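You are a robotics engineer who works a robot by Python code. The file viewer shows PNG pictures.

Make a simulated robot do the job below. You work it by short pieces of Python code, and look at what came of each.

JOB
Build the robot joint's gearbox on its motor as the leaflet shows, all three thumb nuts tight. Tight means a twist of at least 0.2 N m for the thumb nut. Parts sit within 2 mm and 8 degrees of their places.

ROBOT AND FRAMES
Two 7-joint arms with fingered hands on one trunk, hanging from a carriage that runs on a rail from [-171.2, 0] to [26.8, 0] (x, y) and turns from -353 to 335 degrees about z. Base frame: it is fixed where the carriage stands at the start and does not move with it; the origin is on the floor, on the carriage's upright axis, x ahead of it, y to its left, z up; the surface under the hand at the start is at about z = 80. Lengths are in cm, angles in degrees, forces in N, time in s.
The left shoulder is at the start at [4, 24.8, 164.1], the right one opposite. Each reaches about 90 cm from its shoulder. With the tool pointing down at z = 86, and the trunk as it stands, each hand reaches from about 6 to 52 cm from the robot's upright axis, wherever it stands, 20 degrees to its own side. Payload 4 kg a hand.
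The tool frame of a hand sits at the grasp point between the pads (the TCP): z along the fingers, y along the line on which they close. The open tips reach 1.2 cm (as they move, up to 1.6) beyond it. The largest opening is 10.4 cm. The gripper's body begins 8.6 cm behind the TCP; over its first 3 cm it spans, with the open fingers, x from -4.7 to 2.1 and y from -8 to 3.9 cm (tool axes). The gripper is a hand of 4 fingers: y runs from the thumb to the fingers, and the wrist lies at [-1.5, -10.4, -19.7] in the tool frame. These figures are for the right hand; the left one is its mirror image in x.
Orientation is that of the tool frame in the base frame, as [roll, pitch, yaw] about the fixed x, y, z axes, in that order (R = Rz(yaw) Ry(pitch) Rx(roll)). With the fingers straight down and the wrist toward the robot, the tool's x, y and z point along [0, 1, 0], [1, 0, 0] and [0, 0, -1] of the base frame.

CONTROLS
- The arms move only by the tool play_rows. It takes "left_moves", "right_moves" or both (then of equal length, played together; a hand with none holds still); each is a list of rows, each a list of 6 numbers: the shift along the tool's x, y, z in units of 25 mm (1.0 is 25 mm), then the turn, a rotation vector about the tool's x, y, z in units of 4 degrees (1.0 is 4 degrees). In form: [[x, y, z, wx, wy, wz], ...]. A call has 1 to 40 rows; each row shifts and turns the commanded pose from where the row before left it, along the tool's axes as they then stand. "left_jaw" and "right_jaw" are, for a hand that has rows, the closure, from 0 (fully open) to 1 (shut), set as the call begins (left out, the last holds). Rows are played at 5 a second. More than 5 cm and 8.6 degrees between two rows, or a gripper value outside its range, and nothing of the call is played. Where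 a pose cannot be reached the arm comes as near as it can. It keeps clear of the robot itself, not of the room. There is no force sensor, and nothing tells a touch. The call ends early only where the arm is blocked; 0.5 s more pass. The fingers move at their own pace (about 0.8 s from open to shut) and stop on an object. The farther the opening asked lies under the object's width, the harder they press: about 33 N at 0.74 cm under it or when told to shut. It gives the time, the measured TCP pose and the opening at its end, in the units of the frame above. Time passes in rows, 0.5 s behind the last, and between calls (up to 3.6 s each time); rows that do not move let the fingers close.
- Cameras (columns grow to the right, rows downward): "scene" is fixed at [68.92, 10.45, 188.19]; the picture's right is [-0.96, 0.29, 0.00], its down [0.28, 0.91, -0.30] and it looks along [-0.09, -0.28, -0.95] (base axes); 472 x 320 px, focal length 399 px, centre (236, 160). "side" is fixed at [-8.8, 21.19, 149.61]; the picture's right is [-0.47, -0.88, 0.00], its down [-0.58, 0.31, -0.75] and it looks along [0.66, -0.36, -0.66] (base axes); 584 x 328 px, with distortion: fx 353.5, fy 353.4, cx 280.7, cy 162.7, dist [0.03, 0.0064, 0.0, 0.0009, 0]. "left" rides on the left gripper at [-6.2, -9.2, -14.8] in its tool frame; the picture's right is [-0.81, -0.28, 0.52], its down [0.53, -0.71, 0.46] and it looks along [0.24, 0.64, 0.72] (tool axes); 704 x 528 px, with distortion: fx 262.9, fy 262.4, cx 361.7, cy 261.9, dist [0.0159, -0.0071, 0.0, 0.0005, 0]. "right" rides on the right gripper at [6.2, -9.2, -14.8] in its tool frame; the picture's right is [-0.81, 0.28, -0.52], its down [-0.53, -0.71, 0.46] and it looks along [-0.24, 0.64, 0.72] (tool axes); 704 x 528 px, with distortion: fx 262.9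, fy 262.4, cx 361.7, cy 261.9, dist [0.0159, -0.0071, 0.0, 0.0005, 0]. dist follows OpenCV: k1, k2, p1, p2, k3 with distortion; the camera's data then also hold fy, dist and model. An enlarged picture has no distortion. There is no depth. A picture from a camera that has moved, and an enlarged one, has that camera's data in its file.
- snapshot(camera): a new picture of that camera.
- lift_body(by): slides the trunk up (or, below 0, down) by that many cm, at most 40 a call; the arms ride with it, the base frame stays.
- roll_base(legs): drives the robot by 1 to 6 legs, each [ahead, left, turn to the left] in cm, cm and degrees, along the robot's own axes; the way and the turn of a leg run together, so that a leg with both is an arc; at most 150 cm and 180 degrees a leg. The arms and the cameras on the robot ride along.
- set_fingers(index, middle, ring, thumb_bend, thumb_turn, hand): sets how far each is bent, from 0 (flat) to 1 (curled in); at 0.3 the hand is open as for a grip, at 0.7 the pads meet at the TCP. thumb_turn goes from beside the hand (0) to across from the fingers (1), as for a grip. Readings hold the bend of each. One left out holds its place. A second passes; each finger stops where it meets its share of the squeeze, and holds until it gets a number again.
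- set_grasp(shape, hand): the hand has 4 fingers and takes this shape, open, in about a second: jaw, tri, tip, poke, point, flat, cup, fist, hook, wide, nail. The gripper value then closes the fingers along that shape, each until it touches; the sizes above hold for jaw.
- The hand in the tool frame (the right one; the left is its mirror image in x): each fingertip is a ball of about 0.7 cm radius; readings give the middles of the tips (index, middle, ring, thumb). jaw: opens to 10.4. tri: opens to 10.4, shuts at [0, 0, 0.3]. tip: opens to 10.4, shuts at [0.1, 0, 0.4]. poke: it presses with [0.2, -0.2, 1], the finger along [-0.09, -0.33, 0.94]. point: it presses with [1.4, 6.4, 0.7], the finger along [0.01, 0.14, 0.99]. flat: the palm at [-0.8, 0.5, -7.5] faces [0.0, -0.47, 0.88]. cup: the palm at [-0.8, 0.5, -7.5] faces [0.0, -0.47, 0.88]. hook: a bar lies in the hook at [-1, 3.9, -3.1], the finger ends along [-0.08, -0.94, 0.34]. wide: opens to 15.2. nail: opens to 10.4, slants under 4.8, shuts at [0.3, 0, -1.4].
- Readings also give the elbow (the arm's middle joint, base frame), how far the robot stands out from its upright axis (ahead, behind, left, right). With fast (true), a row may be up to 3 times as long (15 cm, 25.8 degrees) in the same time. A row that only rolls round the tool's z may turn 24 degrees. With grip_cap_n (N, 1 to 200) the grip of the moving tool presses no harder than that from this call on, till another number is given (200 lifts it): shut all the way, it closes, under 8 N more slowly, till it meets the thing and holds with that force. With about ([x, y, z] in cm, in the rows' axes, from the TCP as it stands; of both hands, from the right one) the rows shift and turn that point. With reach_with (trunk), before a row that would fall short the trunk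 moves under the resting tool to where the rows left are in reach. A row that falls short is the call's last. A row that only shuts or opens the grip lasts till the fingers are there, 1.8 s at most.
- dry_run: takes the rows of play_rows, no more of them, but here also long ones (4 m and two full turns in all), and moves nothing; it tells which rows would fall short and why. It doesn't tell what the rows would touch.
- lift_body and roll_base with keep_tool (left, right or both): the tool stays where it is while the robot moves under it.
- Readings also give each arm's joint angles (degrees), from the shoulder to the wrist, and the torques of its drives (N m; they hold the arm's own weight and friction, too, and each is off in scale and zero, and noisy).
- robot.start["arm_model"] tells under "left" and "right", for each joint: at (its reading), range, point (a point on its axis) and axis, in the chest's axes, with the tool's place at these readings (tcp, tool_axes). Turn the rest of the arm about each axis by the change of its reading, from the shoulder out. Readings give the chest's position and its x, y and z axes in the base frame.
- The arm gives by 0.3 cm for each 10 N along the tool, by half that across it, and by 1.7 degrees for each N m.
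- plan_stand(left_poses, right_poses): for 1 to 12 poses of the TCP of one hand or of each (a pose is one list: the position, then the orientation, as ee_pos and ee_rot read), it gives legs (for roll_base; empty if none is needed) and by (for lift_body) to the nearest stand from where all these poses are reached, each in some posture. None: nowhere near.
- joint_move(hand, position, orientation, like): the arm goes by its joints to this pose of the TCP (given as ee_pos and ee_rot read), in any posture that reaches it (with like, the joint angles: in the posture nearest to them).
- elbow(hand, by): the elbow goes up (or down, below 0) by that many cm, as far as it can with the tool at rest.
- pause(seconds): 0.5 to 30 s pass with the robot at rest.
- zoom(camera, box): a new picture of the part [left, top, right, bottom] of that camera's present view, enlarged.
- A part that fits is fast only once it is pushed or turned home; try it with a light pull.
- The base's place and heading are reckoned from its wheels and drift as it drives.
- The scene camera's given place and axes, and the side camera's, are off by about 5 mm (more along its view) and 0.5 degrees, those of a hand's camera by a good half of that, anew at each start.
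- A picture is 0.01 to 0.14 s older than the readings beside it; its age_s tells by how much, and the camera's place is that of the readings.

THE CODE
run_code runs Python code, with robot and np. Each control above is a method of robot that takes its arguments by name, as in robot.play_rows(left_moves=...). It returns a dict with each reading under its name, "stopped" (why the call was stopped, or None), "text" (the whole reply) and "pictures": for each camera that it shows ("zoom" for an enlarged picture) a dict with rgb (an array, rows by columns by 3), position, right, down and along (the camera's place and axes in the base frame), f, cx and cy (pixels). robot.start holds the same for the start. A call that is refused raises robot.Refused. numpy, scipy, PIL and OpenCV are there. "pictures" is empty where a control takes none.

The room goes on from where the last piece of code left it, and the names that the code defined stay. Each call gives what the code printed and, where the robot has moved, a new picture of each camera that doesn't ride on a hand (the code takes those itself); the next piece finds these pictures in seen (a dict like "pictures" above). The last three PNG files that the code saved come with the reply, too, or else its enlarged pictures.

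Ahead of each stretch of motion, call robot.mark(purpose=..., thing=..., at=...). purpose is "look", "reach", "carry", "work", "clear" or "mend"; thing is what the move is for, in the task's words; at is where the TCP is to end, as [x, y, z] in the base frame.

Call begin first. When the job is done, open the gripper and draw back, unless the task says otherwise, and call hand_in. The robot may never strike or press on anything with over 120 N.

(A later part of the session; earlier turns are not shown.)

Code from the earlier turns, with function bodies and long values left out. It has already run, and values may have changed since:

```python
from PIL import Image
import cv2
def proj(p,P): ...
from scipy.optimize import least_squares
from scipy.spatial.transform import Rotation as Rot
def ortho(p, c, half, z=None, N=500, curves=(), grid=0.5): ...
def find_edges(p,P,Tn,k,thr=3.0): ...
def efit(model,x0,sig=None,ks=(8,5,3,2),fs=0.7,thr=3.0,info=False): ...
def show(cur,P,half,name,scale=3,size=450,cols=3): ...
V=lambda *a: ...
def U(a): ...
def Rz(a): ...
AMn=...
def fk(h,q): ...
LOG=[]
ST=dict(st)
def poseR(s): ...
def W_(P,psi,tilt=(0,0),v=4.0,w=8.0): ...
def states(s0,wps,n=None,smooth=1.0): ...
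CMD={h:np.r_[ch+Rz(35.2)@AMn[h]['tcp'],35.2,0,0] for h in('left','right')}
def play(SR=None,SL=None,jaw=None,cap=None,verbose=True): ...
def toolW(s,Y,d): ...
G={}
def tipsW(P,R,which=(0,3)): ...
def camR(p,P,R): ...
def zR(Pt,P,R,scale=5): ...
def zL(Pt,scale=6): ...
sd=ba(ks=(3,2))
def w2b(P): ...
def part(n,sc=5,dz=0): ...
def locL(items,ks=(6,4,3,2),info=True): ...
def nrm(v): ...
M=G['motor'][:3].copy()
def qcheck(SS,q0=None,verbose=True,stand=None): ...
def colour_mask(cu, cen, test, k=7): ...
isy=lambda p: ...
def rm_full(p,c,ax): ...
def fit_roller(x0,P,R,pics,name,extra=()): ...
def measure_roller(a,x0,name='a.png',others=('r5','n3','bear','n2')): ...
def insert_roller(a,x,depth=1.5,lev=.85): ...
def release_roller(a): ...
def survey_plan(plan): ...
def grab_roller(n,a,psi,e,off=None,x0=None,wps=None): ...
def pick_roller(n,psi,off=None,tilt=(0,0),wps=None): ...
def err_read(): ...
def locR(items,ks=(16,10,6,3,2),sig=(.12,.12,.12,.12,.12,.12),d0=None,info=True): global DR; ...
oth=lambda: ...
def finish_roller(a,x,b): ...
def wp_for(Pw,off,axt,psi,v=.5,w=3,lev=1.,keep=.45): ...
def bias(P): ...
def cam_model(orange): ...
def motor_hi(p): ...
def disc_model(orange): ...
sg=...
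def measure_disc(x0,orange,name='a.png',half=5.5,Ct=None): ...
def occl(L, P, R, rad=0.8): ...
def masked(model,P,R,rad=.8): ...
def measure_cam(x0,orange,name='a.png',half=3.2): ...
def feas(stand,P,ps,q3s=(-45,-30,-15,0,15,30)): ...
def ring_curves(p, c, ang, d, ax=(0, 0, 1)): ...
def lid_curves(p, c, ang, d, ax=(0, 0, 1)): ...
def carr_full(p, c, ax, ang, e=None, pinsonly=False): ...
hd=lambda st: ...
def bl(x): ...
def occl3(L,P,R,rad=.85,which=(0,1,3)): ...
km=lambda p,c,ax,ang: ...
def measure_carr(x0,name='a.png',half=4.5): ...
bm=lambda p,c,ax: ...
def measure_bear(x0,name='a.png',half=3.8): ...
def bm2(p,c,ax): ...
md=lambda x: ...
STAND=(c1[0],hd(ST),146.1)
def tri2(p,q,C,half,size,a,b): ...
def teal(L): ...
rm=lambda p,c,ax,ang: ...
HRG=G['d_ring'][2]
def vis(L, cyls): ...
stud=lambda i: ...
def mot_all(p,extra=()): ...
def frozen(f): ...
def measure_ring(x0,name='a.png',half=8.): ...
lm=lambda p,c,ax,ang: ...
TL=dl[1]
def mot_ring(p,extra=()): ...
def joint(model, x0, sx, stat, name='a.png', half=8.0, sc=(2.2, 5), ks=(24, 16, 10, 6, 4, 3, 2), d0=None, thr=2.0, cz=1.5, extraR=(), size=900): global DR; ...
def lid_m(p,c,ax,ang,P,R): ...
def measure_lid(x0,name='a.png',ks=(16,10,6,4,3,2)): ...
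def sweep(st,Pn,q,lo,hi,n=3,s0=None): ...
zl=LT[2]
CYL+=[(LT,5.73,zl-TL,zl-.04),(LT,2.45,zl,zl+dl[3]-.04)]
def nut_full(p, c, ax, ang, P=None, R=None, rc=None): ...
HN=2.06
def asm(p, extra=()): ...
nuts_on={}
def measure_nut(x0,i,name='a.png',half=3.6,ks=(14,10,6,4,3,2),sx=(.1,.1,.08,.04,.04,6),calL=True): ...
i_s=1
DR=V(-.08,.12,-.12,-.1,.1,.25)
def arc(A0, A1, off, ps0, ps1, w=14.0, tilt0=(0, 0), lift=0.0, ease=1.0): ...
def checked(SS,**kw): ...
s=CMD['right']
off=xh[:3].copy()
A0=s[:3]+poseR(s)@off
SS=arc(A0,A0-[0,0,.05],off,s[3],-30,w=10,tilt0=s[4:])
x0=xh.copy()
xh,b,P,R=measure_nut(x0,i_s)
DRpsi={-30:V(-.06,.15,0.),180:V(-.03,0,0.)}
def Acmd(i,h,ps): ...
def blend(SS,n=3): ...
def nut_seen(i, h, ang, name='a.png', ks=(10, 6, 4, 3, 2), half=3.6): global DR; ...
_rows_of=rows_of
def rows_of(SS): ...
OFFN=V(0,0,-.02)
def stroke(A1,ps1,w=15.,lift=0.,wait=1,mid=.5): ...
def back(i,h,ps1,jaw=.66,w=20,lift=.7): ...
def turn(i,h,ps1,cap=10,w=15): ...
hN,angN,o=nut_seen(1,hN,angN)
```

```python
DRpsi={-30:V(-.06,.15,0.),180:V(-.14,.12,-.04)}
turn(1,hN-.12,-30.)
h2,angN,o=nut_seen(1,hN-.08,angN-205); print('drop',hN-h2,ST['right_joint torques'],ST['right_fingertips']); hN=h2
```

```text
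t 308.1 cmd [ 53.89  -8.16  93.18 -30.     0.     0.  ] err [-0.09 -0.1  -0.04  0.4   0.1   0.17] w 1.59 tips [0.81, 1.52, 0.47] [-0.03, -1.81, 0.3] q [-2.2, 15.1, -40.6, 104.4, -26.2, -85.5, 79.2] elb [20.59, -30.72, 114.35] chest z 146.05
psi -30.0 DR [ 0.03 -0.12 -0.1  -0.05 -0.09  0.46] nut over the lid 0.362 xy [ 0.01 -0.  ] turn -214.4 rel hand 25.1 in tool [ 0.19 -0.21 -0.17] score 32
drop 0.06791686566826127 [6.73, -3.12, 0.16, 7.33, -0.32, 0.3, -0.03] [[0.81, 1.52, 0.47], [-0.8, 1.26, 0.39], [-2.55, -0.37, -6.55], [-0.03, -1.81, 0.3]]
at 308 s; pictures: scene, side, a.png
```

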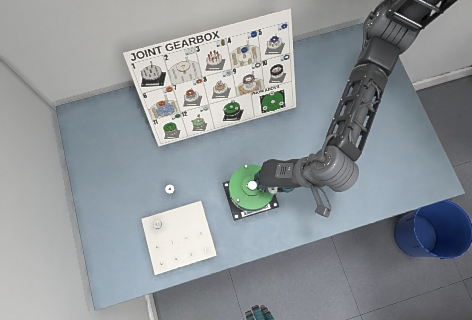

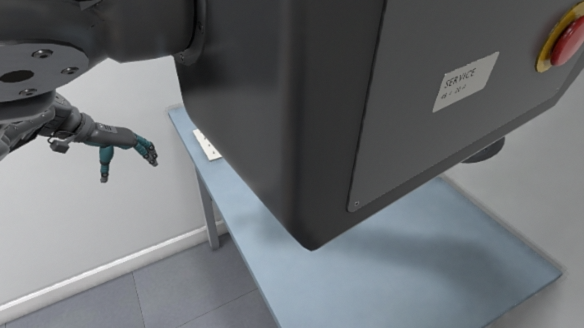

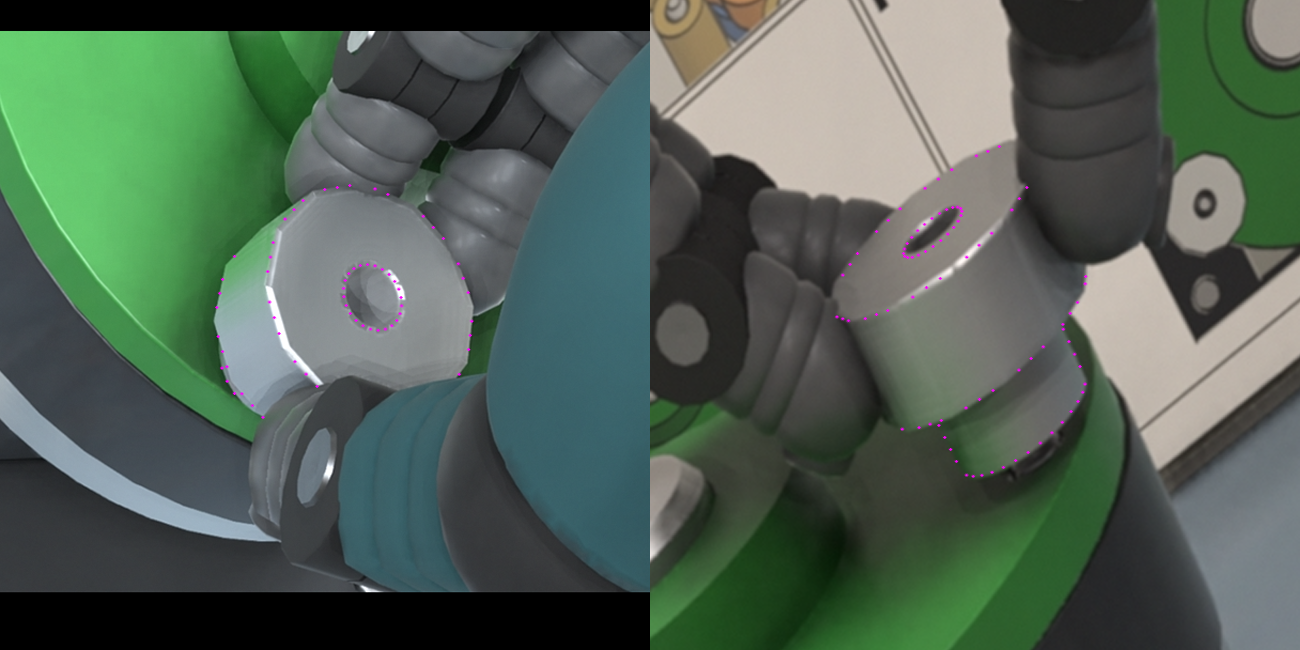

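```python
DRpsi={-30:V(-.02,0,-.05),180:V(-.14,.12,-.04)}
for k in range(4):
    back(1,hN,190.)
    turn(1,hN-.1,-30.)
    h2,angN,o=nut_seen(1,hN-.07,angN-220); print('drop',round(hN-h2,3),ST['right_joint torques']); d=hN-h2; hN=h2
    if hN<.07 or d<.035: break
```

```text
t 312.4 cmd [ 53.97  -8.13  93.27 190.     0.     0.  ] err [-0.07  0.16 -0.08  0.4  -0.35  0.24] w 3.47 tips [0.87, 2.45, 0.4] [0.02, -2.65, 0.31] q [55.1, 21.6, -90.6, 68.0, 90.2, -92.9, -136.5] elb [45.18, -30.39, 128.47] chest z 146.05
t 317.6 cmd [ 53.85  -8.01  93.18 -30.     0.     0.  ] err [-0.02  0.19 -0.07 -0.1  -0.17  0.1 ] w 1.68 tips [0.98, 1.32, 0.4] [-0.03, -1.73, 0.24] q [1.9, 18.5, -45.9, 104.0, -22.7, -88.2, 84.4] elb [22.71, -31.91, 114.74] chest z 146.07
psi -30.0 DR [ 0.09  0.02 -0.11 -0.33 -0.23 -0.07] nut over the lid 0.303 xy [ 0.01 -0.  ] turn -426.4 rel hand 23.7 in tool [-0.07 -0.08 -0.12] score 25
drop 0.058 [6.27, -0.9, 1.41, 7.06, -0.44, -0.83, -0.14]
BAD end [  56   22  -92   68   92  -92 -136] j1min 1 j2 18 50 j4 68 111 |j5| 99 j6 -91 -33 |j7| 136 elbow y -45 step 35 rows 15
t 321.8 cmd [ 53.97  -8.13  93.21 190.     0.     0.  ] err [-0.2   0.08 -0.09  0.   -0.1   0.59] w 3.64 tips [0.93, 2.47, 0.31] [0.02, -2.62, 0.25] q [56.5, 21.5, -92.9, 67.7, 92.5, -91.5, -136.6] elb [45.81, -30.22, 128.7] chest z 146.11
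t 326.9 cmd [ 53.85  -8.01  93.12 -30.     0.     0.  ] err [ 0.23  0.19  0.07  0.6  -0.   -0.  ] w 1.8 tips [0.86, 1.34, 0.4] [0.0, -1.83, 0.24] q [3.6, 20.3, -48.0, 104.1, -20.7, -88.1, 85.9] elb [23.77, -33.12, 115.16] chest z 146.24
psi -30.0 DR [ 0.16  0.07  0.02 -0.1   0.07  1.01] nut over the lid 0.255 xy [0.02 0.03] turn -646.0 rel hand 13.0 in tool [-0.11 -0.13  0.  ] score 28
drop 0.048 [6.57, -0.6, 1.92, 7.22, -0.36, 0.08, -0.07]
BAD end [  57   22  -94   68   93  -91 -136] j1min 3 j2 20 51 j4 68 111 |j5| 101 j6 -90 -32 |j7| 136 elbow y -46 step 36 rows 15
t 331.3 cmd [ 53.97  -8.13  93.16 190.     0.     0.  ] err [-0.17  0.22 -0.1   0.4   0.06  0.21] w 3.54 tips [0.86, 2.49, 0.43] [-0.01, -2.58, 0.31] q [57.8, 21.4, -95.1, 68.0, 94.0, -90.2, -136.7] elb [46.22, -30.15, 128.82] chest z 146.19
t 335.9 cmd [ 53.85  -8.01  93.07 -30.     0.     0.  ] err [ 0.08 -0.02  0.04  0.3  -0.01 -0.22] w 1.7 tips [0.88, 1.52, 0.41] [0.04, -1.72, 0.3] q [3.7, 20.5, -48.3, 104.0, -20.7, -88.2, 86.5] elb [24.01, -32.72, 114.97] chest z 146.19
psi -30.0 DR [ 0.1  -0.07 -0.08 -0.11 -0.28  0.4 ] nut over the lid 0.178 xy [0. 0.] turn -863.9 rel hand 5.7 in tool [ 0.   -0.14 -0.07] score 30
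drop 0.077 [8.07, -2.45, 1.55, 7.04, -0.56, 0.42, -0.02]
BAD end [  57   22  -94   68   93  -90 -137] j1min 3 j2 20 51 j4 68 111 |j5| 101 j6 -90 -32 |j7| 136 elbow y -46 step 36 rows 15
t 340.1 cmd [ 53.97  -8.13  93.09 190.     0.     0.  ] err [-0.    0.15 -0.01  0.2   0.21  0.55] w 3.79 tips [0.81, 2.47, 0.33] [-0.01, -2.7, 0.32] q [57.4, 21.2, -94.6, 67.2, 94.0, -90.5, -137.2] elb [45.89, -29.93, 129.06] chest z 146.23
t 345.0 cmd [ 53.85  -8.01  93.   -30.     0.     0.  ] err [ 0.01  0.07 -0.03 -0.   -0.07  0.27] w 1.69 tips [0.76, 1.63, 0.44] [-0.01, -1.68, 0.37] q [4.3, 20.8, -48.9, 103.9, -20.0, -88.7, 86.9] elb [24.25, -32.97, 115.56] chest z 146.2
psi -30.0 DR [ 0.04 -0.11 -0.08 -0.21 -0.05  0.09] nut over the lid 0.124 xy [0.01 0.  ] turn -1075.6 rel hand 4.3 in tool [ 0.07 -0.1  -0.1 ] score 28
drop 0.054 [6.96, -1.48, 2.12, 7.1, -0.16, 0.52, -0.04]
at 345 s; pictures: scene, side, a.png
```

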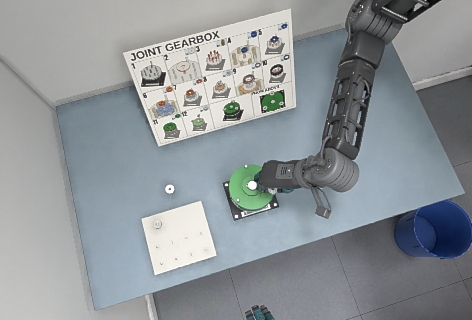

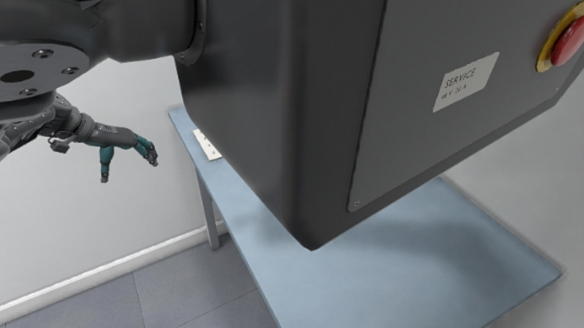

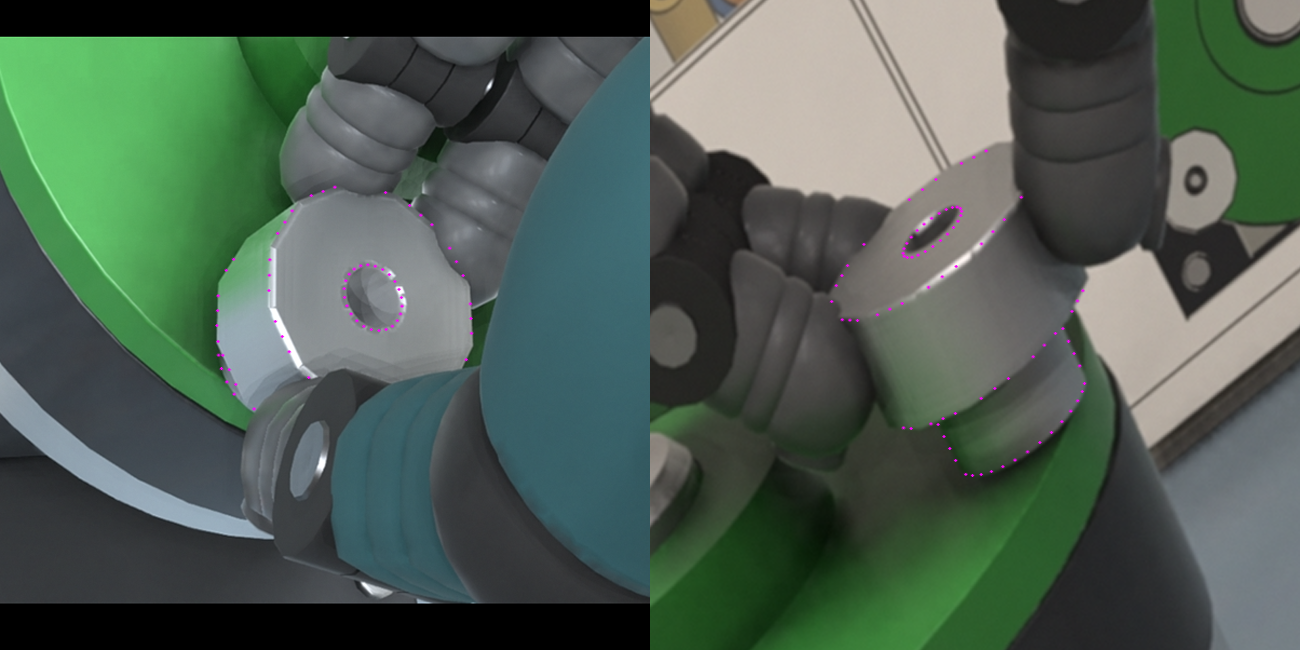

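```python
DRpsi={-30:V(.04,0,-.06),180:V(-.12,.1,-.04)}
for k in range(2):
    back(1,hN,188.); t0=ST['right_joint torques']
    turn(1,hN-.08,-30.)
    h2,angN,o=nut_seen(1,hN-.055,angN-218); print('drop',round(hN-h2,3),ST['right_joint torques'],ST['right_fingertips']); d=hN-h2; hN=h2
    if d<.035 or ST['right_joint torques'][6]>.08: break
```

```text
BAD end [  58   22  -95   68   94  -90 -135] j1min 4 j2 20 51 j4 68 111 |j5| 101 j6 -89 -31 |j7| 135 elbow y -46 step 36 rows 15
t 349.2 cmd [ 53.95  -8.11  93.03 188.     0.     0.  ] err [-0.08  0.29 -0.03  0.4  -0.19  0.58] w 3.67 tips [0.94, 2.44, 0.36] [-0.17, -2.56, 0.34] q [57.8, 21.3, -95.3, 66.9, 95.1, -89.6, -135.9] elb [45.99, -29.73, 129.54] chest z 146.28
t 354.1 cmd [ 53.79  -8.01  92.97 -30.     0.     0.  ] err [ 0.1   0.09  0.08  0.1   0.22 -0.01] w 1.82 tips [0.8, 1.48, 0.4] [0.1, -1.77, 0.24] q [2.0, 18.8, -46.1, 103.8, -22.3, -87.5, 84.5] elb [22.89, -32.38, 114.79] chest z 146.22
psi -30.0 DR [ 0.14  0.06 -0.01 -0.05 -0.08  0.18] nut over the lid 0.056 xy [0.01 0.  ] turn -1286.9 rel hand 3.0 in tool [-0.1  -0.05  0.02] score 27
drop 0.068 [5.93, -0.97, 1.84, 7.3, -0.34, -0.37, -0.12] [[0.8, 1.48, 0.4], [-0.85, 1.63, 0.4], [-2.57, -0.41, -6.59], [0.1, -1.77, 0.24]]
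BAD end [  56   22  -92   68   93  -91 -135] j1min 1 j2 18 50 j4 68 111 |j5| 99 j6 -90 -32 |j7| 135 elbow y -45 step 35 rows 15
t 358.3 cmd [ 53.95  -8.11  92.96 188.     0.     0.  ] err [-0.02  0.18 -0.07  0.6   0.15  0.33] w 3.59 tips [0.91, 2.36, 0.45] [0.03, -2.62, 0.25] q [56.6, 21.6, -93.4, 67.5, 93.4, -90.4, -135.9] elb [45.68, -30.12, 128.56] chest z 146.24
t 363.1 cmd [ 53.79  -8.01  92.9  -30.     0.     0.  ] err [ 0.13 -0.01  0.2   0.5   0.12 -0.19] w 1.69 tips [0.91, 1.4, 0.39] [-0.1, -1.81, 0.16] q [0.0, 17.0, -43.6, 103.8, -24.3, -86.3, 82.1] elb [21.61, -31.38, 114.7] chest z 146.24
psi -30.0 DR [ 0.21 -0.01  0.02  0.04 -0.2   0.69] nut over the lid 0.015 xy [0.01 0.01] turn -1500.5 rel hand 28.8 in tool [-0.06 -0.15  0.02] score 25
drop 0.041 [6.35, -2.21, 1.33, 7.1, -0.28, -0.1, 0.09] [[0.91, 1.4, 0.39], [-0.77, 1.47, 0.39], [-2.48, -0.43, -6.63], [-0.1, -1.81, 0.16]]
at 363 s; pictures: scene, side, a.png
```

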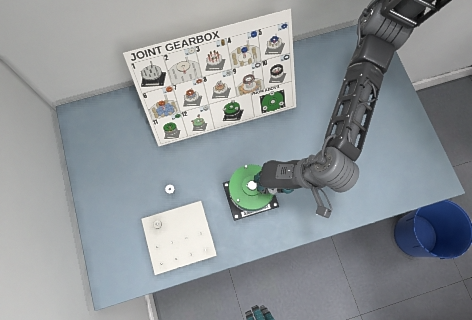

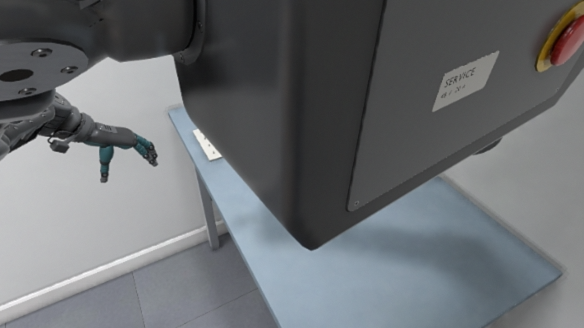

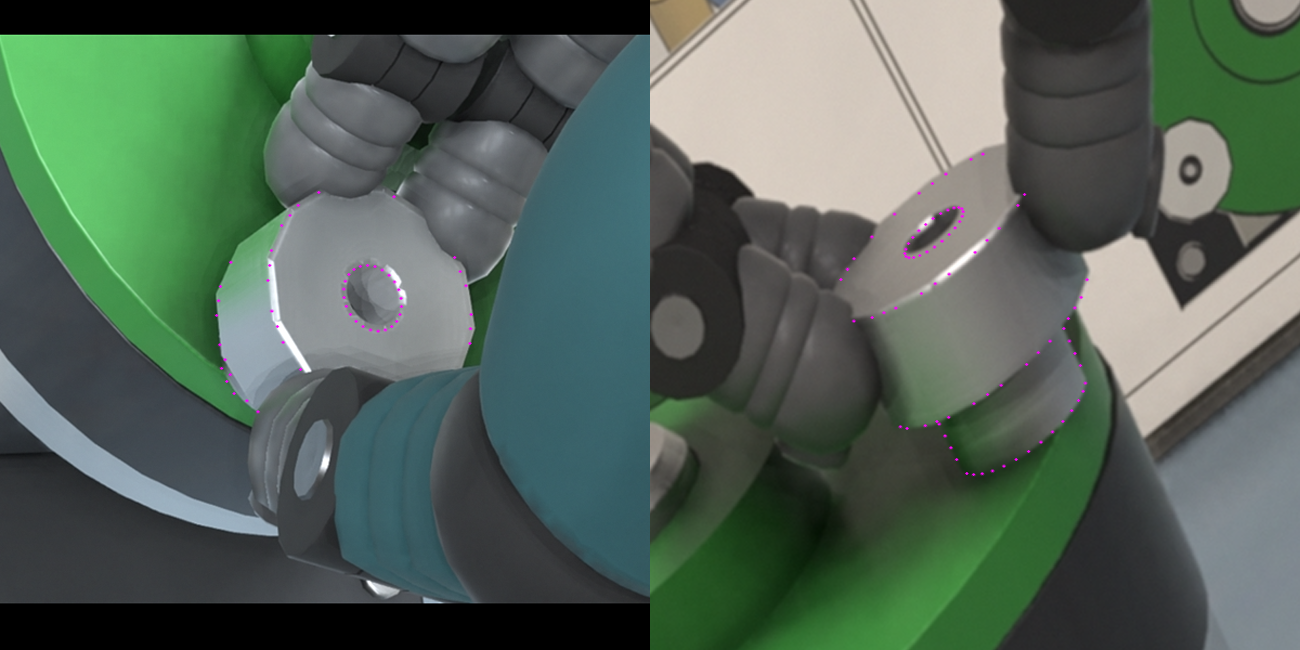

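```python
def nut_angle(i,h,name='b.png',P=None,R=None):
    # the 12-gon's turn (mod 30) from its outline in the right camera
    if P is None: P,R=toolW(CMD['right'],G['Y'],DR)
    c=stud(i)+[0,0,HRG+TL+h+HN]; p=zR(c-[0,0,.3],P,R,6); v=nrm((p['position']-c)*[1,1,0]); az=np.degrees(np.arctan2(v[1],v[0]))
    th=np.arange(0,360,1.5); Us=np.array([U(a) for a in th]); rs=np.linspace(1.12,1.48,73); g=cv2.GaussianBlur(p['rgb'].astype(np.float32),(0,0),1.)
    pts=[]
    for z,m in((-.04,Us@v<-.05),(-G['d_n'][1]+.02,Us@v>.3)):
        X=c+[0,0,z]+1.3*Us; ok=teal(occl3([(p,X,Us,m)],P,R,.78))[0][3]
        for a,u in zip(th[ok],Us[ok]):
            q=proj(p,c+[0,0,z]+rs[:,None]*u).astype(np.float32); l=cv2.remap(g,q[:,0][None],q[:,1][None],cv2.INTER_LINEAR)[0]
            d=np.linalg.norm(np.gradient(l,axis=0),axis=1); k=int(np.argmax(d[2:-2]))+2
            if d[k]>1.2: w=d[k-2:k+3]-d[k-2:k+3].min()+1e-6; pts.append((a,(rs[k-2:k+3]*w).sum()/w.sum(),z<-.5))
    pts=np.array(pts); a,r,lo=pts.T; res=[]
    B=np.c_[[lo,1-lo,lo*np.cos(np.radians(a)),lo*np.sin(np.radians(a)),(1-lo)*np.cos(np.radians(a)),(1-lo)*np.sin(np.radians(a))]].T
    for a0 in np.arange(0,30,.5):
        y=r-1.26/np.cos(np.radians((a-a0)%30-15)); w=np.ones(len(y))
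        for it in range(6):
            co=np.linalg.solve((B*w[:,None]).T@B+np.diag([1e-3,1e-3,.3,.3,.3,.3]),(B*w[:,None]).T@y); e=y-B@co; w=1/(1+(e/.012)**2)
        res.append(np.log1p((e/.012)**2).mean())
    res=np.array(res); a0=np.argmin(res)*.5
    if name: Image.fromarray(ortho(p,c,2.,N=500,grid=0,curves=[c+1.3*np.array([U(a0+30*k) for k in range(12)])])).save(name)
    print('corner at',a0,'fit',round(res.min(),2),'worst',round(res.max(),2),'n',len(a)); return a0
a0=nut_angle(1,hN)
def twist(tq,tq0,q=None):
    # force at the nut and twist about the upright, from the change of the drives' torques
    q=np.array(ST['right_joint angles']) if q is None else q; p,Rq,pts,axs=fk('right',q); Rc=Rz(STAND[1])
    J=np.c_[np.cross(axs,p-pts)@Rc.T/100,(axs@Rc.T)[:,2]]; sd=V(.6,.6,.4,.4,.12,.12,.03)
    w=np.linalg.lstsq(J/sd[:,None],(np.array(tq)-tq0)/sd,rcond=None)[0]; return np.round(w,2)
T30=[l['right_joint torques'] for l in LOG[-20:] if abs(l['right_joint angles'][6]-83)<8]; print(np.array(T30))
print(twist(T30[-1],np.mean(T30[:-1],0)),[twist(t,np.mean(T30[:-1],0))[3] for t in T30[:-1]])
```

```text
corner at 11.5 fit 1.43 worst 1.82 n 148
[[ 6.39 -1.62  0.92  6.95 -0.38 -0.02 -0.11]
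 [ 6.73 -3.12  0.16  7.33 -0.32  0.3  -0.03]
 [ 6.27 -0.9   1.41  7.06 -0.44 -0.83 -0.14]
 [ 6.57 -0.6   1.92  7.22 -0.36  0.08 -0.07]
 [ 8.07 -2.45  1.55  7.04 -0.56  0.42 -0.02]
 [ 6.96 -1.48  2.12  7.1  -0.16  0.52 -0.04]
 [ 5.93 -0.97  1.84  7.3  -0.34 -0.37 -0.12]
 [ 6.35 -2.21  1.33  7.1  -0.28 -0.1   0.09]]
[-0.52  0.43  0.08 -0.21] [np.float64(0.03), np.float64(-0.0), np.float64(-0.08), np.float64(0.0), np.float64(0.03), np.float64(0.04), np.float64(-0.03)]
at 363 s; pictures: b.png
```

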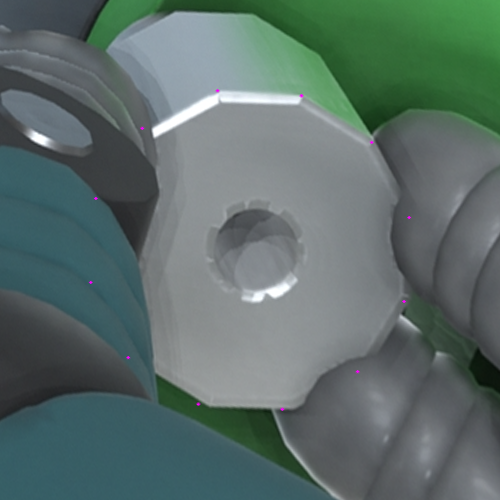

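```python
back(1,-.14,70.,w=18)
h2,_,o=nut_seen(1,0.01,None,name=None); a0=nut_angle(1,0.01,name=None); tq0=np.array(ST['right_joint torques']); print(tq0)
turn(1,-.16,35.,cap=28,w=8)
h2,_,o=nut_seen(1,0.01,None); a1=nut_angle(1,0.01); print('nut turned',(a0-a1)%30,'twist',twist(ST['right_joint torques'],tq0),ST['right_joint torques'],ST['right_fingertips'])
```

```text
t 366.2 cmd [53.87 -8.05 92.78 70.    0.    0.  ] err [-0.2   0.15  0.04  0.4  -0.18  0.38] w 3.61 tips [0.87, 2.43, 0.4] [-0.14, -2.46, 0.19] q [32.3, 49.6, -74.2, 101.6, 57.5, -33.3, -15.4] elb [34.38, -45.3, 126.79] chest z 146.22
psi 70.0 DR [-0.08  0.1  -0.06 -0.08 -0.16  0.22] nut over the lid 0.025 xy [ 0.02 -0.03] turn 13.7 rel hand 3.5 in tool [-0.09 -0.06 -0.19] score 40
corner at 14.0 fit 0.55 worst 1.64 n 189
[10.75  4.45  6.33  5.13  0.02  0.6   0.03]
t 369.4 cmd [53.84 -8.04 92.76 35.    0.    0.  ] err [-0.31  0.05  0.06  0.5   0.14 -0.02] w 1.29 tips [1.17, 1.05, 0.36] [-0.29, -1.54, 0.17] q [11.5, 43.7, -55.9, 108.9, 13.5, -46.2, 34.7] elb [27.86, -43.78, 121.66] chest z 146.22
psi 35.0 DR [-0.15  0.09 -0.06  0.21 -0.51  0.36] nut over the lid 0.019 xy [ 0.02 -0.  ] turn -1.8 rel hand 22.9 in tool [-0.14  0.1  -0.2 ] score 30
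corner at 25.0 fit 1.34 worst 2.04 n 123
nut turned 19.0 twist [-0.62  2.2   1.55  0.01] [10.12, 2.36, 5.33, 7.29, -0.22, 1.07, 0.13] [[1.17, 1.05, 0.36], [-0.88, 1.59, 0.33], [-2.44, -0.42, -6.64], [-0.29, -1.54, 0.17]]
at 369 s; pictures: scene, side, a.png, b.png
```

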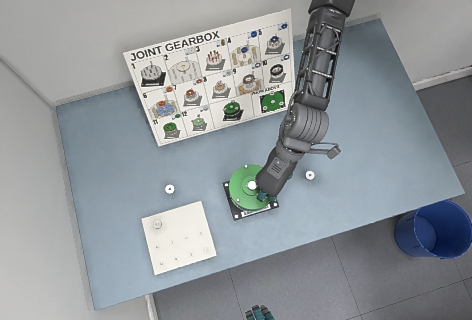

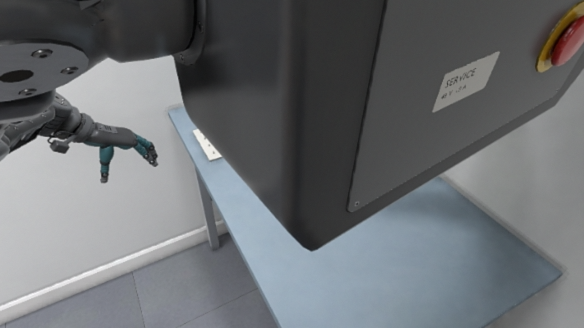

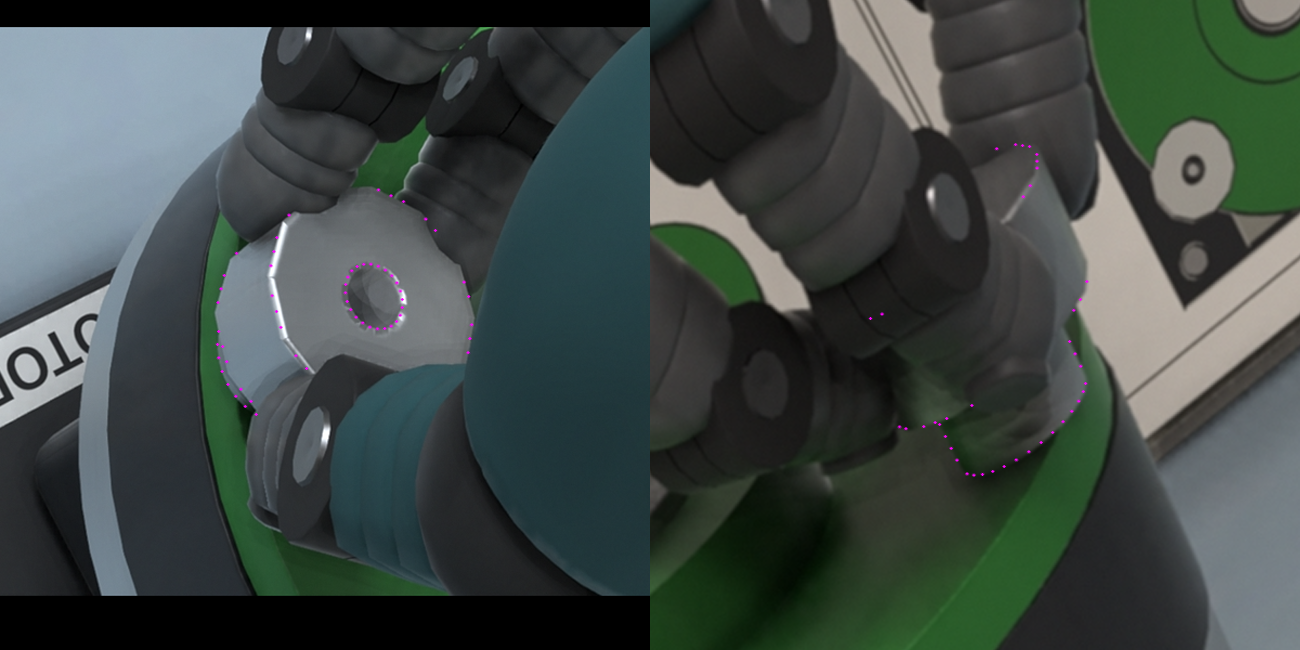

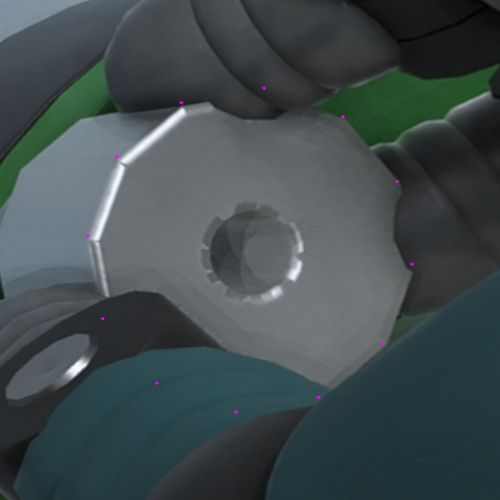

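```python
am=AMn['right']; print(am.keys())
def greg(q):
    p,Rq,pts,axs=fk('right',q); Rj=[]; Rc=np.eye(3)
    for k in range(7):
        Rc=Rc@Rot.from_rotvec(np.radians(q[k]-am['at'][k])*am['axis'][k]).as_matrix(); Rj.append(Rc)
    g=V(0,0,1); Y=np.zeros((7,28))
    for i in range(7):
        for j in range(i,7):
            Y[i,4*j]=axs[i]@np.cross((pts[j]-pts[i])/100,g); Y[i,4*j+1:4*j+4]=np.cross(g,axs[i])@Rj[j]*.1
    return Y
D=[l for l in LOG if 'right_joint torques' in l]; Qs=np.array([l['right_joint angles'] for l in D]); Ts=np.array([l['right_joint torques'] for l in D]); Ys=np.array([greg(q) for q in Qs])
dq=np.vstack([np.zeros(7),np.diff(Qs,axis=0)]); sg=np.tanh(dq/.5)
free=np.array([l['clock']<296 or l['right_gripper_width']>3 for l in D])
sd=V(.4,.4,.3,.3,.1,.1,.03)
def pred(x,Y,s): return (Y@x[:28])*(1+x[28:35])+x[35:42]+s*x[42:49]
f=lambda x:np.r_[((pred(x,Ys[free],sg[free])-Ts[free])/sd).ravel(),x[:28]/50,x[28:35]/.05,x[35:42]/(sd*2)]
xg=least_squares(f,np.zeros(49),loss='soft_l1').x; E=Ts-pred(xg,Ys,sg)
print(len(D),'resid mad',np.round(1.48*np.median(np.abs(E[free]),0),3),'scale',np.round(xg[28:35],3),'zero',np.round(xg[35:42],2),'fric',np.round(xg[42:],2))
def twistk(l,prev):
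    q=np.array(l['right_joint angles']); e=(np.array(l['right_joint torques'])-pred(xg,greg(q),np.tanh((q-prev['right_joint angles'])/.5)))/(1+xg[28:35])
    p,Rq,pts,axs=fk('right',q); Rc=Rz(STAND[1]); J=np.c_[np.cross(axs,p-pts)@Rc.T/100,(axs@Rc.T)[:,2]]; s_=1.48*np.median(np.abs(E[free]),0)
    return np.linalg.lstsq(J/s_[:,None],e/s_,rcond=None)[0]
for a,b_ in zip(D[-20:-1],D[-19:]): print(b_['clock'],b_['right_gripper_width'],np.round(twistk(b_,a),2),b_['right_joint torques'][6])
```

```text
dict_keys(['ax', 'pt', 'at', 'tcp', 'R', 'rg'])
Traceback (most recent call last):
  File "code178", line 12, in <module>
    D=[l for l in LOG if 'right_joint torques' in l]; Qs=np.array([l['right_joint angles'] for l in D]); Ts=np.array([l['right_joint torques'] for l in D]); Ys=np.array([greg(q) for q in Qs])
                                                                                                                                                                          ~~~~^^^
  File "code178", line 6, in greg
    Rc=Rc@Rot.from_rotvec(np.radians(q[k]-am['at'][k])*am['axis'][k]).as_matrix(); Rj.append(Rc)
                                                       ~~^^^^^^^^
KeyError: 'axis'
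at 369 s; pictures: none, as the robot has not moved
```

```python
am['axis']=np.array(am['ax'])
D=[l for l in LOG if 'right_joint torques' in l]; Qs=np.array([l['right_joint angles'] for l in D]); Ts=np.array([l['right_joint torques'] for l in D]); Ys=np.array([greg(q) for q in Qs])
dq=np.vstack([np.zeros(7),np.diff(Qs,axis=0)]); sg=np.tanh(dq/.5)
free=np.array([l['clock']<296 or l['right_gripper_width']>3 for l in D])
sd=V(.4,.4,.3,.3,.1,.1,.03)
def pred(x,Y,s): return (Y@x[:28])*(1+x[28:35])+x[35:42]+s*x[42:49]
f=lambda x:np.r_[((pred(x,Ys[free],sg[free])-Ts[free])/sd).ravel(),x[:28]/50,x[28:35]/.05,x[35:42]/(sd*2)]
xg=least_squares(f,np.zeros(49),loss='soft_l1').x; E=Ts-pred(xg,Ys,sg); sE=1.48*np.median(np.abs(E[free]),0)
print(len(D),'resid mad',np.round(sE,3),'scale',np.round(xg[28:35],3),'zero',np.round(xg[35:42],2),'fric',np.round(xg[42:],2))
def twistk(l,prev):
    q=np.array(l['right_joint angles']); e=(np.array(l['right_joint torques'])-pred(xg,greg(q),np.tanh((q-prev['right_joint angles'])/.5)))/(1+xg[28:35])
    p,Rq,pts,axs=fk('right',q); Rc=Rz(STAND[1]); J=np.c_[np.cross(axs,p-pts)@Rc.T/100,(axs@Rc.T)[:,2]]
    return np.linalg.lstsq(J/sE[:,None],e/sE,rcond=None)[0]
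for a,b_ in zip(D[-20:-1],D[-19:]): print(b_['clock'],b_['right_gripper_width'],np.round(twistk(b_,a),2),b_['right_joint torques'][6])
```

```text
183 resid mad [0.387 0.429 0.234 0.255 0.064 0.09  0.046] scale [ 0.021 -0.012 -0.033  0.024 -0.053  0.037  0.   ] zero [ 0.25 -0.48 -0.11  0.04 -0.06 -0.05 -0.07] fric [-0.01  0.06  0.01 -0.04 -0.01 -0.   -0.  ]
295.9 1.74 [ 0.59  0.81 -1.11  0.03] -0.03
297.2 1.62 [ 1.05  0.39 -3.1  -0.01] -0.02
299.1 1.63 [-0.63 -0.24 -1.89  0.05] -0.11
303.4 3.52 [ 0.06 -0.33  0.23 -0.06] 0.05
308.1 1.59 [-0.95  1.79 -0.49  0.02] -0.03
312.4 3.47 [ 0.15 -0.15  0.68 -0.04] 0.03
317.6 1.68 [-4.24 -1.94  1.72 -0.06] -0.14
321.8 3.64 [ 0.32  0.15  0.5  -0.03] 0.02
326.9 1.8 [-1.13  0.42 -0.9   0.02] -0.07
331.3 3.54 [-0.13  0.15 -0.84 -0.05] 0.02
335.9 1.7 [ 0.49  1.67 -0.99  0.05] -0.02
340.1 3.79 [-0.39 -0.04 -0.48 -0.03] 0.02
345.0 1.69 [ 0.14  2.15 -2.58  0.03] -0.04
349.2 3.67 [ 0.2   0.28 -0.1   0.  ] -0.03
354.1 1.82 [-2.88 -0.76  0.49 -0.02] -0.12
358.3 3.59 [-0.02 -0.19 -0.07 -0.04] 0.03
363.1 1.69 [-1.56  0.74 -0.76 -0.21] 0.09
366.2 3.61 [-0.09 -0.29  0.63 -0.04] 0.03
369.4 1.29 [ 0.99  2.1   1.11 -0.12] 0.13
at 369 s; pictures: none, as the robot has not moved
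```

```python
def tighten(i,ps1,cap=35,w=8,h=-.16):
    global aN
    prev=ST; ps0=CMD['right'][3]
    turn_=stroke(Acmd(i,h,ps1),ps1,w,0,wait=0 if ST['right_gripper_width']<2.5 else 1) if abs(ps1-ps0)>26 else states(CMD['right'],[W_(Acmd(i,h,ps1)+[0,0,OFFN[2]],ps1,w=w)],smooth=.3)
    checked(turn_,jaw=1.0,cap=cap)
    h2,_,o=nut_seen(i,0.01,None); a1=nut_angle(i,0.01)
    print('hand turned',ps0-ps1,'nut turned (mod 30)',(aN-a1+3)%30-3,'force, twist',np.round(twistk(ST,prev),2),'j7',ST['right_joint torques'][6],ST['right_fingertips']); aN=a1
aN=a1
tighten(1,8.)
```

```text
t 370.9 cmd [53.82 -8.02 92.76  8.    0.    0.  ] err [-0.19  0.26  0.04  0.5   0.18  0.13] w 1.26 tips [0.85, 1.34, 0.43] [-0.17, -1.44, 0.22] q [3.1, 33.6, -49.0, 109.8, -6.8, -63.1, 58.2] elb [24.11, -39.57, 118.01] chest z 146.21
psi 8.0 DR [-0.14  0.22  0.02 -0.05 -0.14  0.55] nut over the lid 0.011 xy [ 0.01 -0.  ] turn -9.3 rel hand 12.1 in tool [-0.23  0.13 -0.12] score 28
corner at 26.0 fit 1.58 worst 2.04 n 107
hand turned 27.0 nut turned (mod 30) -1.0 force, twist [ 1.15 -0.44  2.49 -0.17] j7 0.11 [[0.85, 1.34, 0.43], [-1.44, 1.28, 0.27], [-2.44, -0.42, -6.64], [-0.17, -1.44, 0.22]]
at 371 s; pictures: scene, side, a.png, b.png
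```

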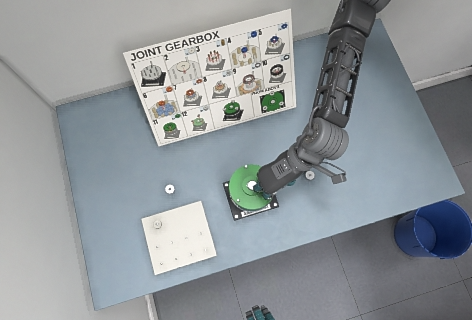

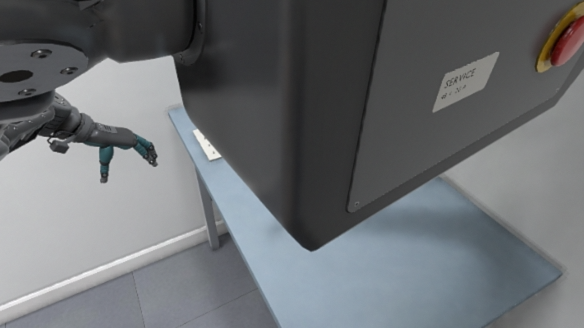

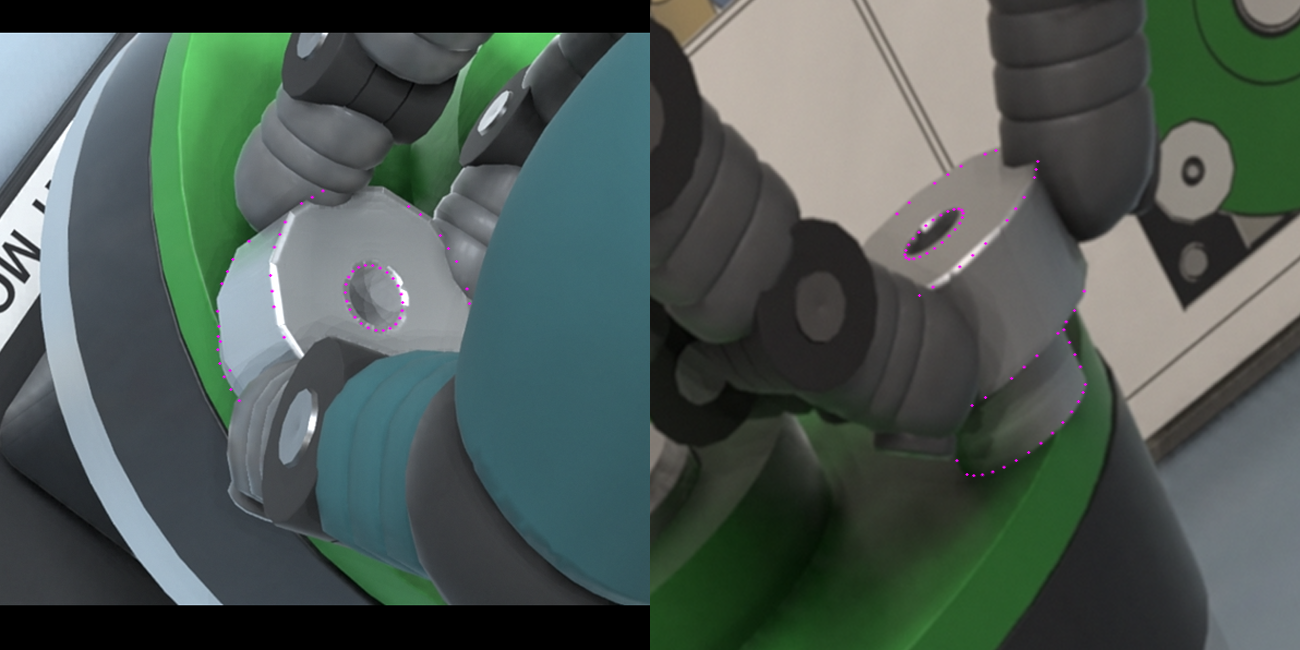

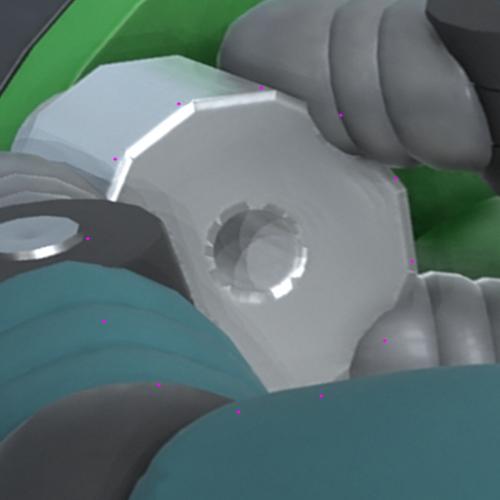

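```python
def nut_angle(i,h,name='b.png',P=None,R=None):
    if P is None: P,R=toolW(CMD['right'],G['Y'],DR)
    c=stud(i)+[0,0,HRG+TL+h+HN]; p=zR(c-[0,0,.3],P,R,6); N=320; hf=1.8
    im=ortho(p,c-[0,0,.03],hf,N=N,grid=0); g=cv2.GaussianBlur(im.astype(np.float32).mean(2),(0,0),2.2)
    gy,gx=np.gradient(g); gy=-gy; k=(np.arange(N)+.5)/N*2*hf-hf; xx,yy=np.meshgrid(k,-k); r=np.hypot(xx,yy); th=np.arctan2(yy,xx); ph=np.arctan2(gy,gx); mg=np.hypot(gx,gy)
    ths=np.radians(np.arange(0,360,2.)); Us=np.c_[np.cos(ths),np.sin(ths),0*ths]
    ok=teal(occl3([(p,c+1.3*Us,Us,np.ones(len(Us),bool))],P,R,.72))[0][3]
    m=(r>1.12)&(r<1.42)&(np.abs(np.cos(ph-th))>np.cos(np.radians(24)))&(mg>.35)&ok[(np.round(np.degrees(th)/2).astype(int))%180]
    z=(np.minimum(mg,3)[m]**2*np.exp(12j*ph[m])).sum(); a0=(np.degrees(np.angle(z))/12+15)%30
    if name: Image.fromarray(ortho(p,c,2.,N=500,grid=0,curves=[c+1.3*np.array([U(a0+30*k) for k in range(12)])])).save(name)
    print('corner at',round(a0,1),'coherence',round(abs(z)/(np.minimum(mg,3)[m]**2).sum(),2)); return a0
aN=nut_angle(1,.01,name='c.png')
tighten(1,-4.,w=6)
```

```text
corner at 22.1 coherence 0.41
t 372.1 cmd [53.81 -8.02 92.77 -4.    0.    0.  ] err [-0.12  0.21 -0.04  0.5  -0.08  0.31] w 1.11 tips [1.03, 1.18, 0.42] [-0.26, -1.65, 0.24] q [1.2, 28.2, -46.8, 108.6, -13.3, -71.0, 65.8] elb [23.02, -37.17, 116.55] chest z 146.21
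psi -4.0 DR [ 0.06  0.07 -0.05 -0.27 -0.1   0.67] nut over the lid 0.023 xy [0.02 0.02] turn -10.3 rel hand 23.0 in tool [-0.05 -0.02 -0.2 ] score 27
corner at 19.0 coherence 0.35
hand turned 12.0 nut turned (mod 30) 3.0797691 force, twist [-1.13  2.33  1.57 -0.17] j7 0.16 [[1.03, 1.18, 0.42], [-0.49, 1.62, 0.43], [-2.44, -0.42, -6.64], [-0.26, -1.65, 0.24]]
at 372 s; pictures: scene, side, c.png, a.png, b.png
```

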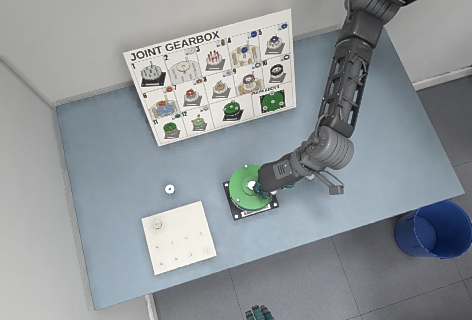

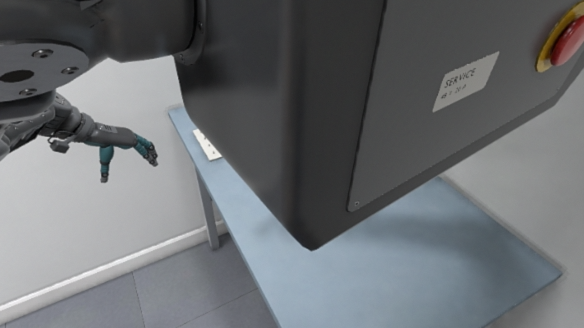

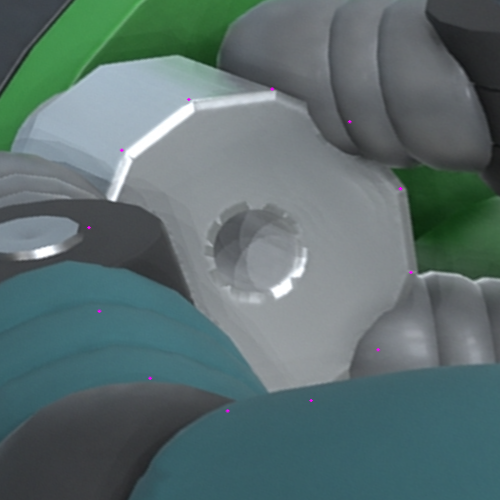

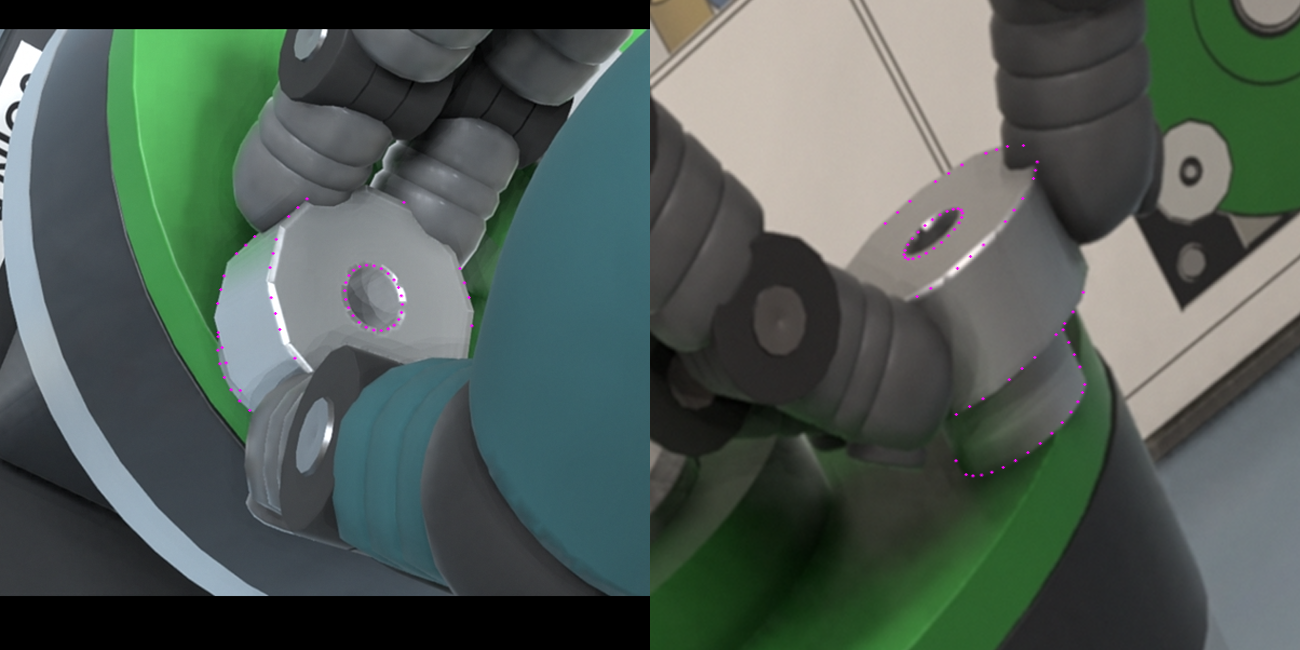

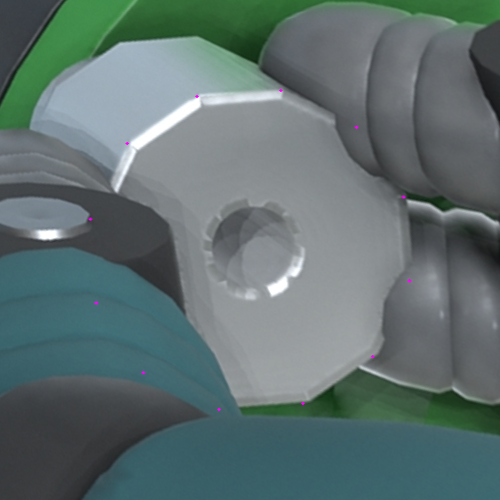

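```python
tighten(1,-16.,w=6)
```

```text
t 373.1 cmd [ 53.8   -8.01  92.77 -16.     0.     0.  ] err [-0.12  0.24 -0.03  0.7  -0.07  0.12] w 1.12 tips [1.03, 1.18, 0.42] [-0.26, -1.65, 0.24] q [-0.1, 22.7, -45.1, 106.8, -19.3, -78.0, 73.1] elb [21.97, -34.41, 115.53] chest z 146.21
psi -16.0 DR [ 0.07  0.1  -0.04 -0.22 -0.05  0.84] nut over the lid 0.018 xy [0.02 0.02] turn 10.3 rel hand 25.5 in tool [-0.08 -0.   -0.17] score 24
corner at 9.4 coherence 0.35
hand turned 12.0 nut turned (mod 30) 9.597094 force, twist [-3.15  1.98  3.45 -0.34] j7 0.27 [[1.03, 1.18, 0.42], [-0.49, 1.66, 0.42], [-2.44, -0.42, -6.64], [-0.26, -1.65, 0.24]]
at 373 s; pictures: scene, side, a.png, b.png
```

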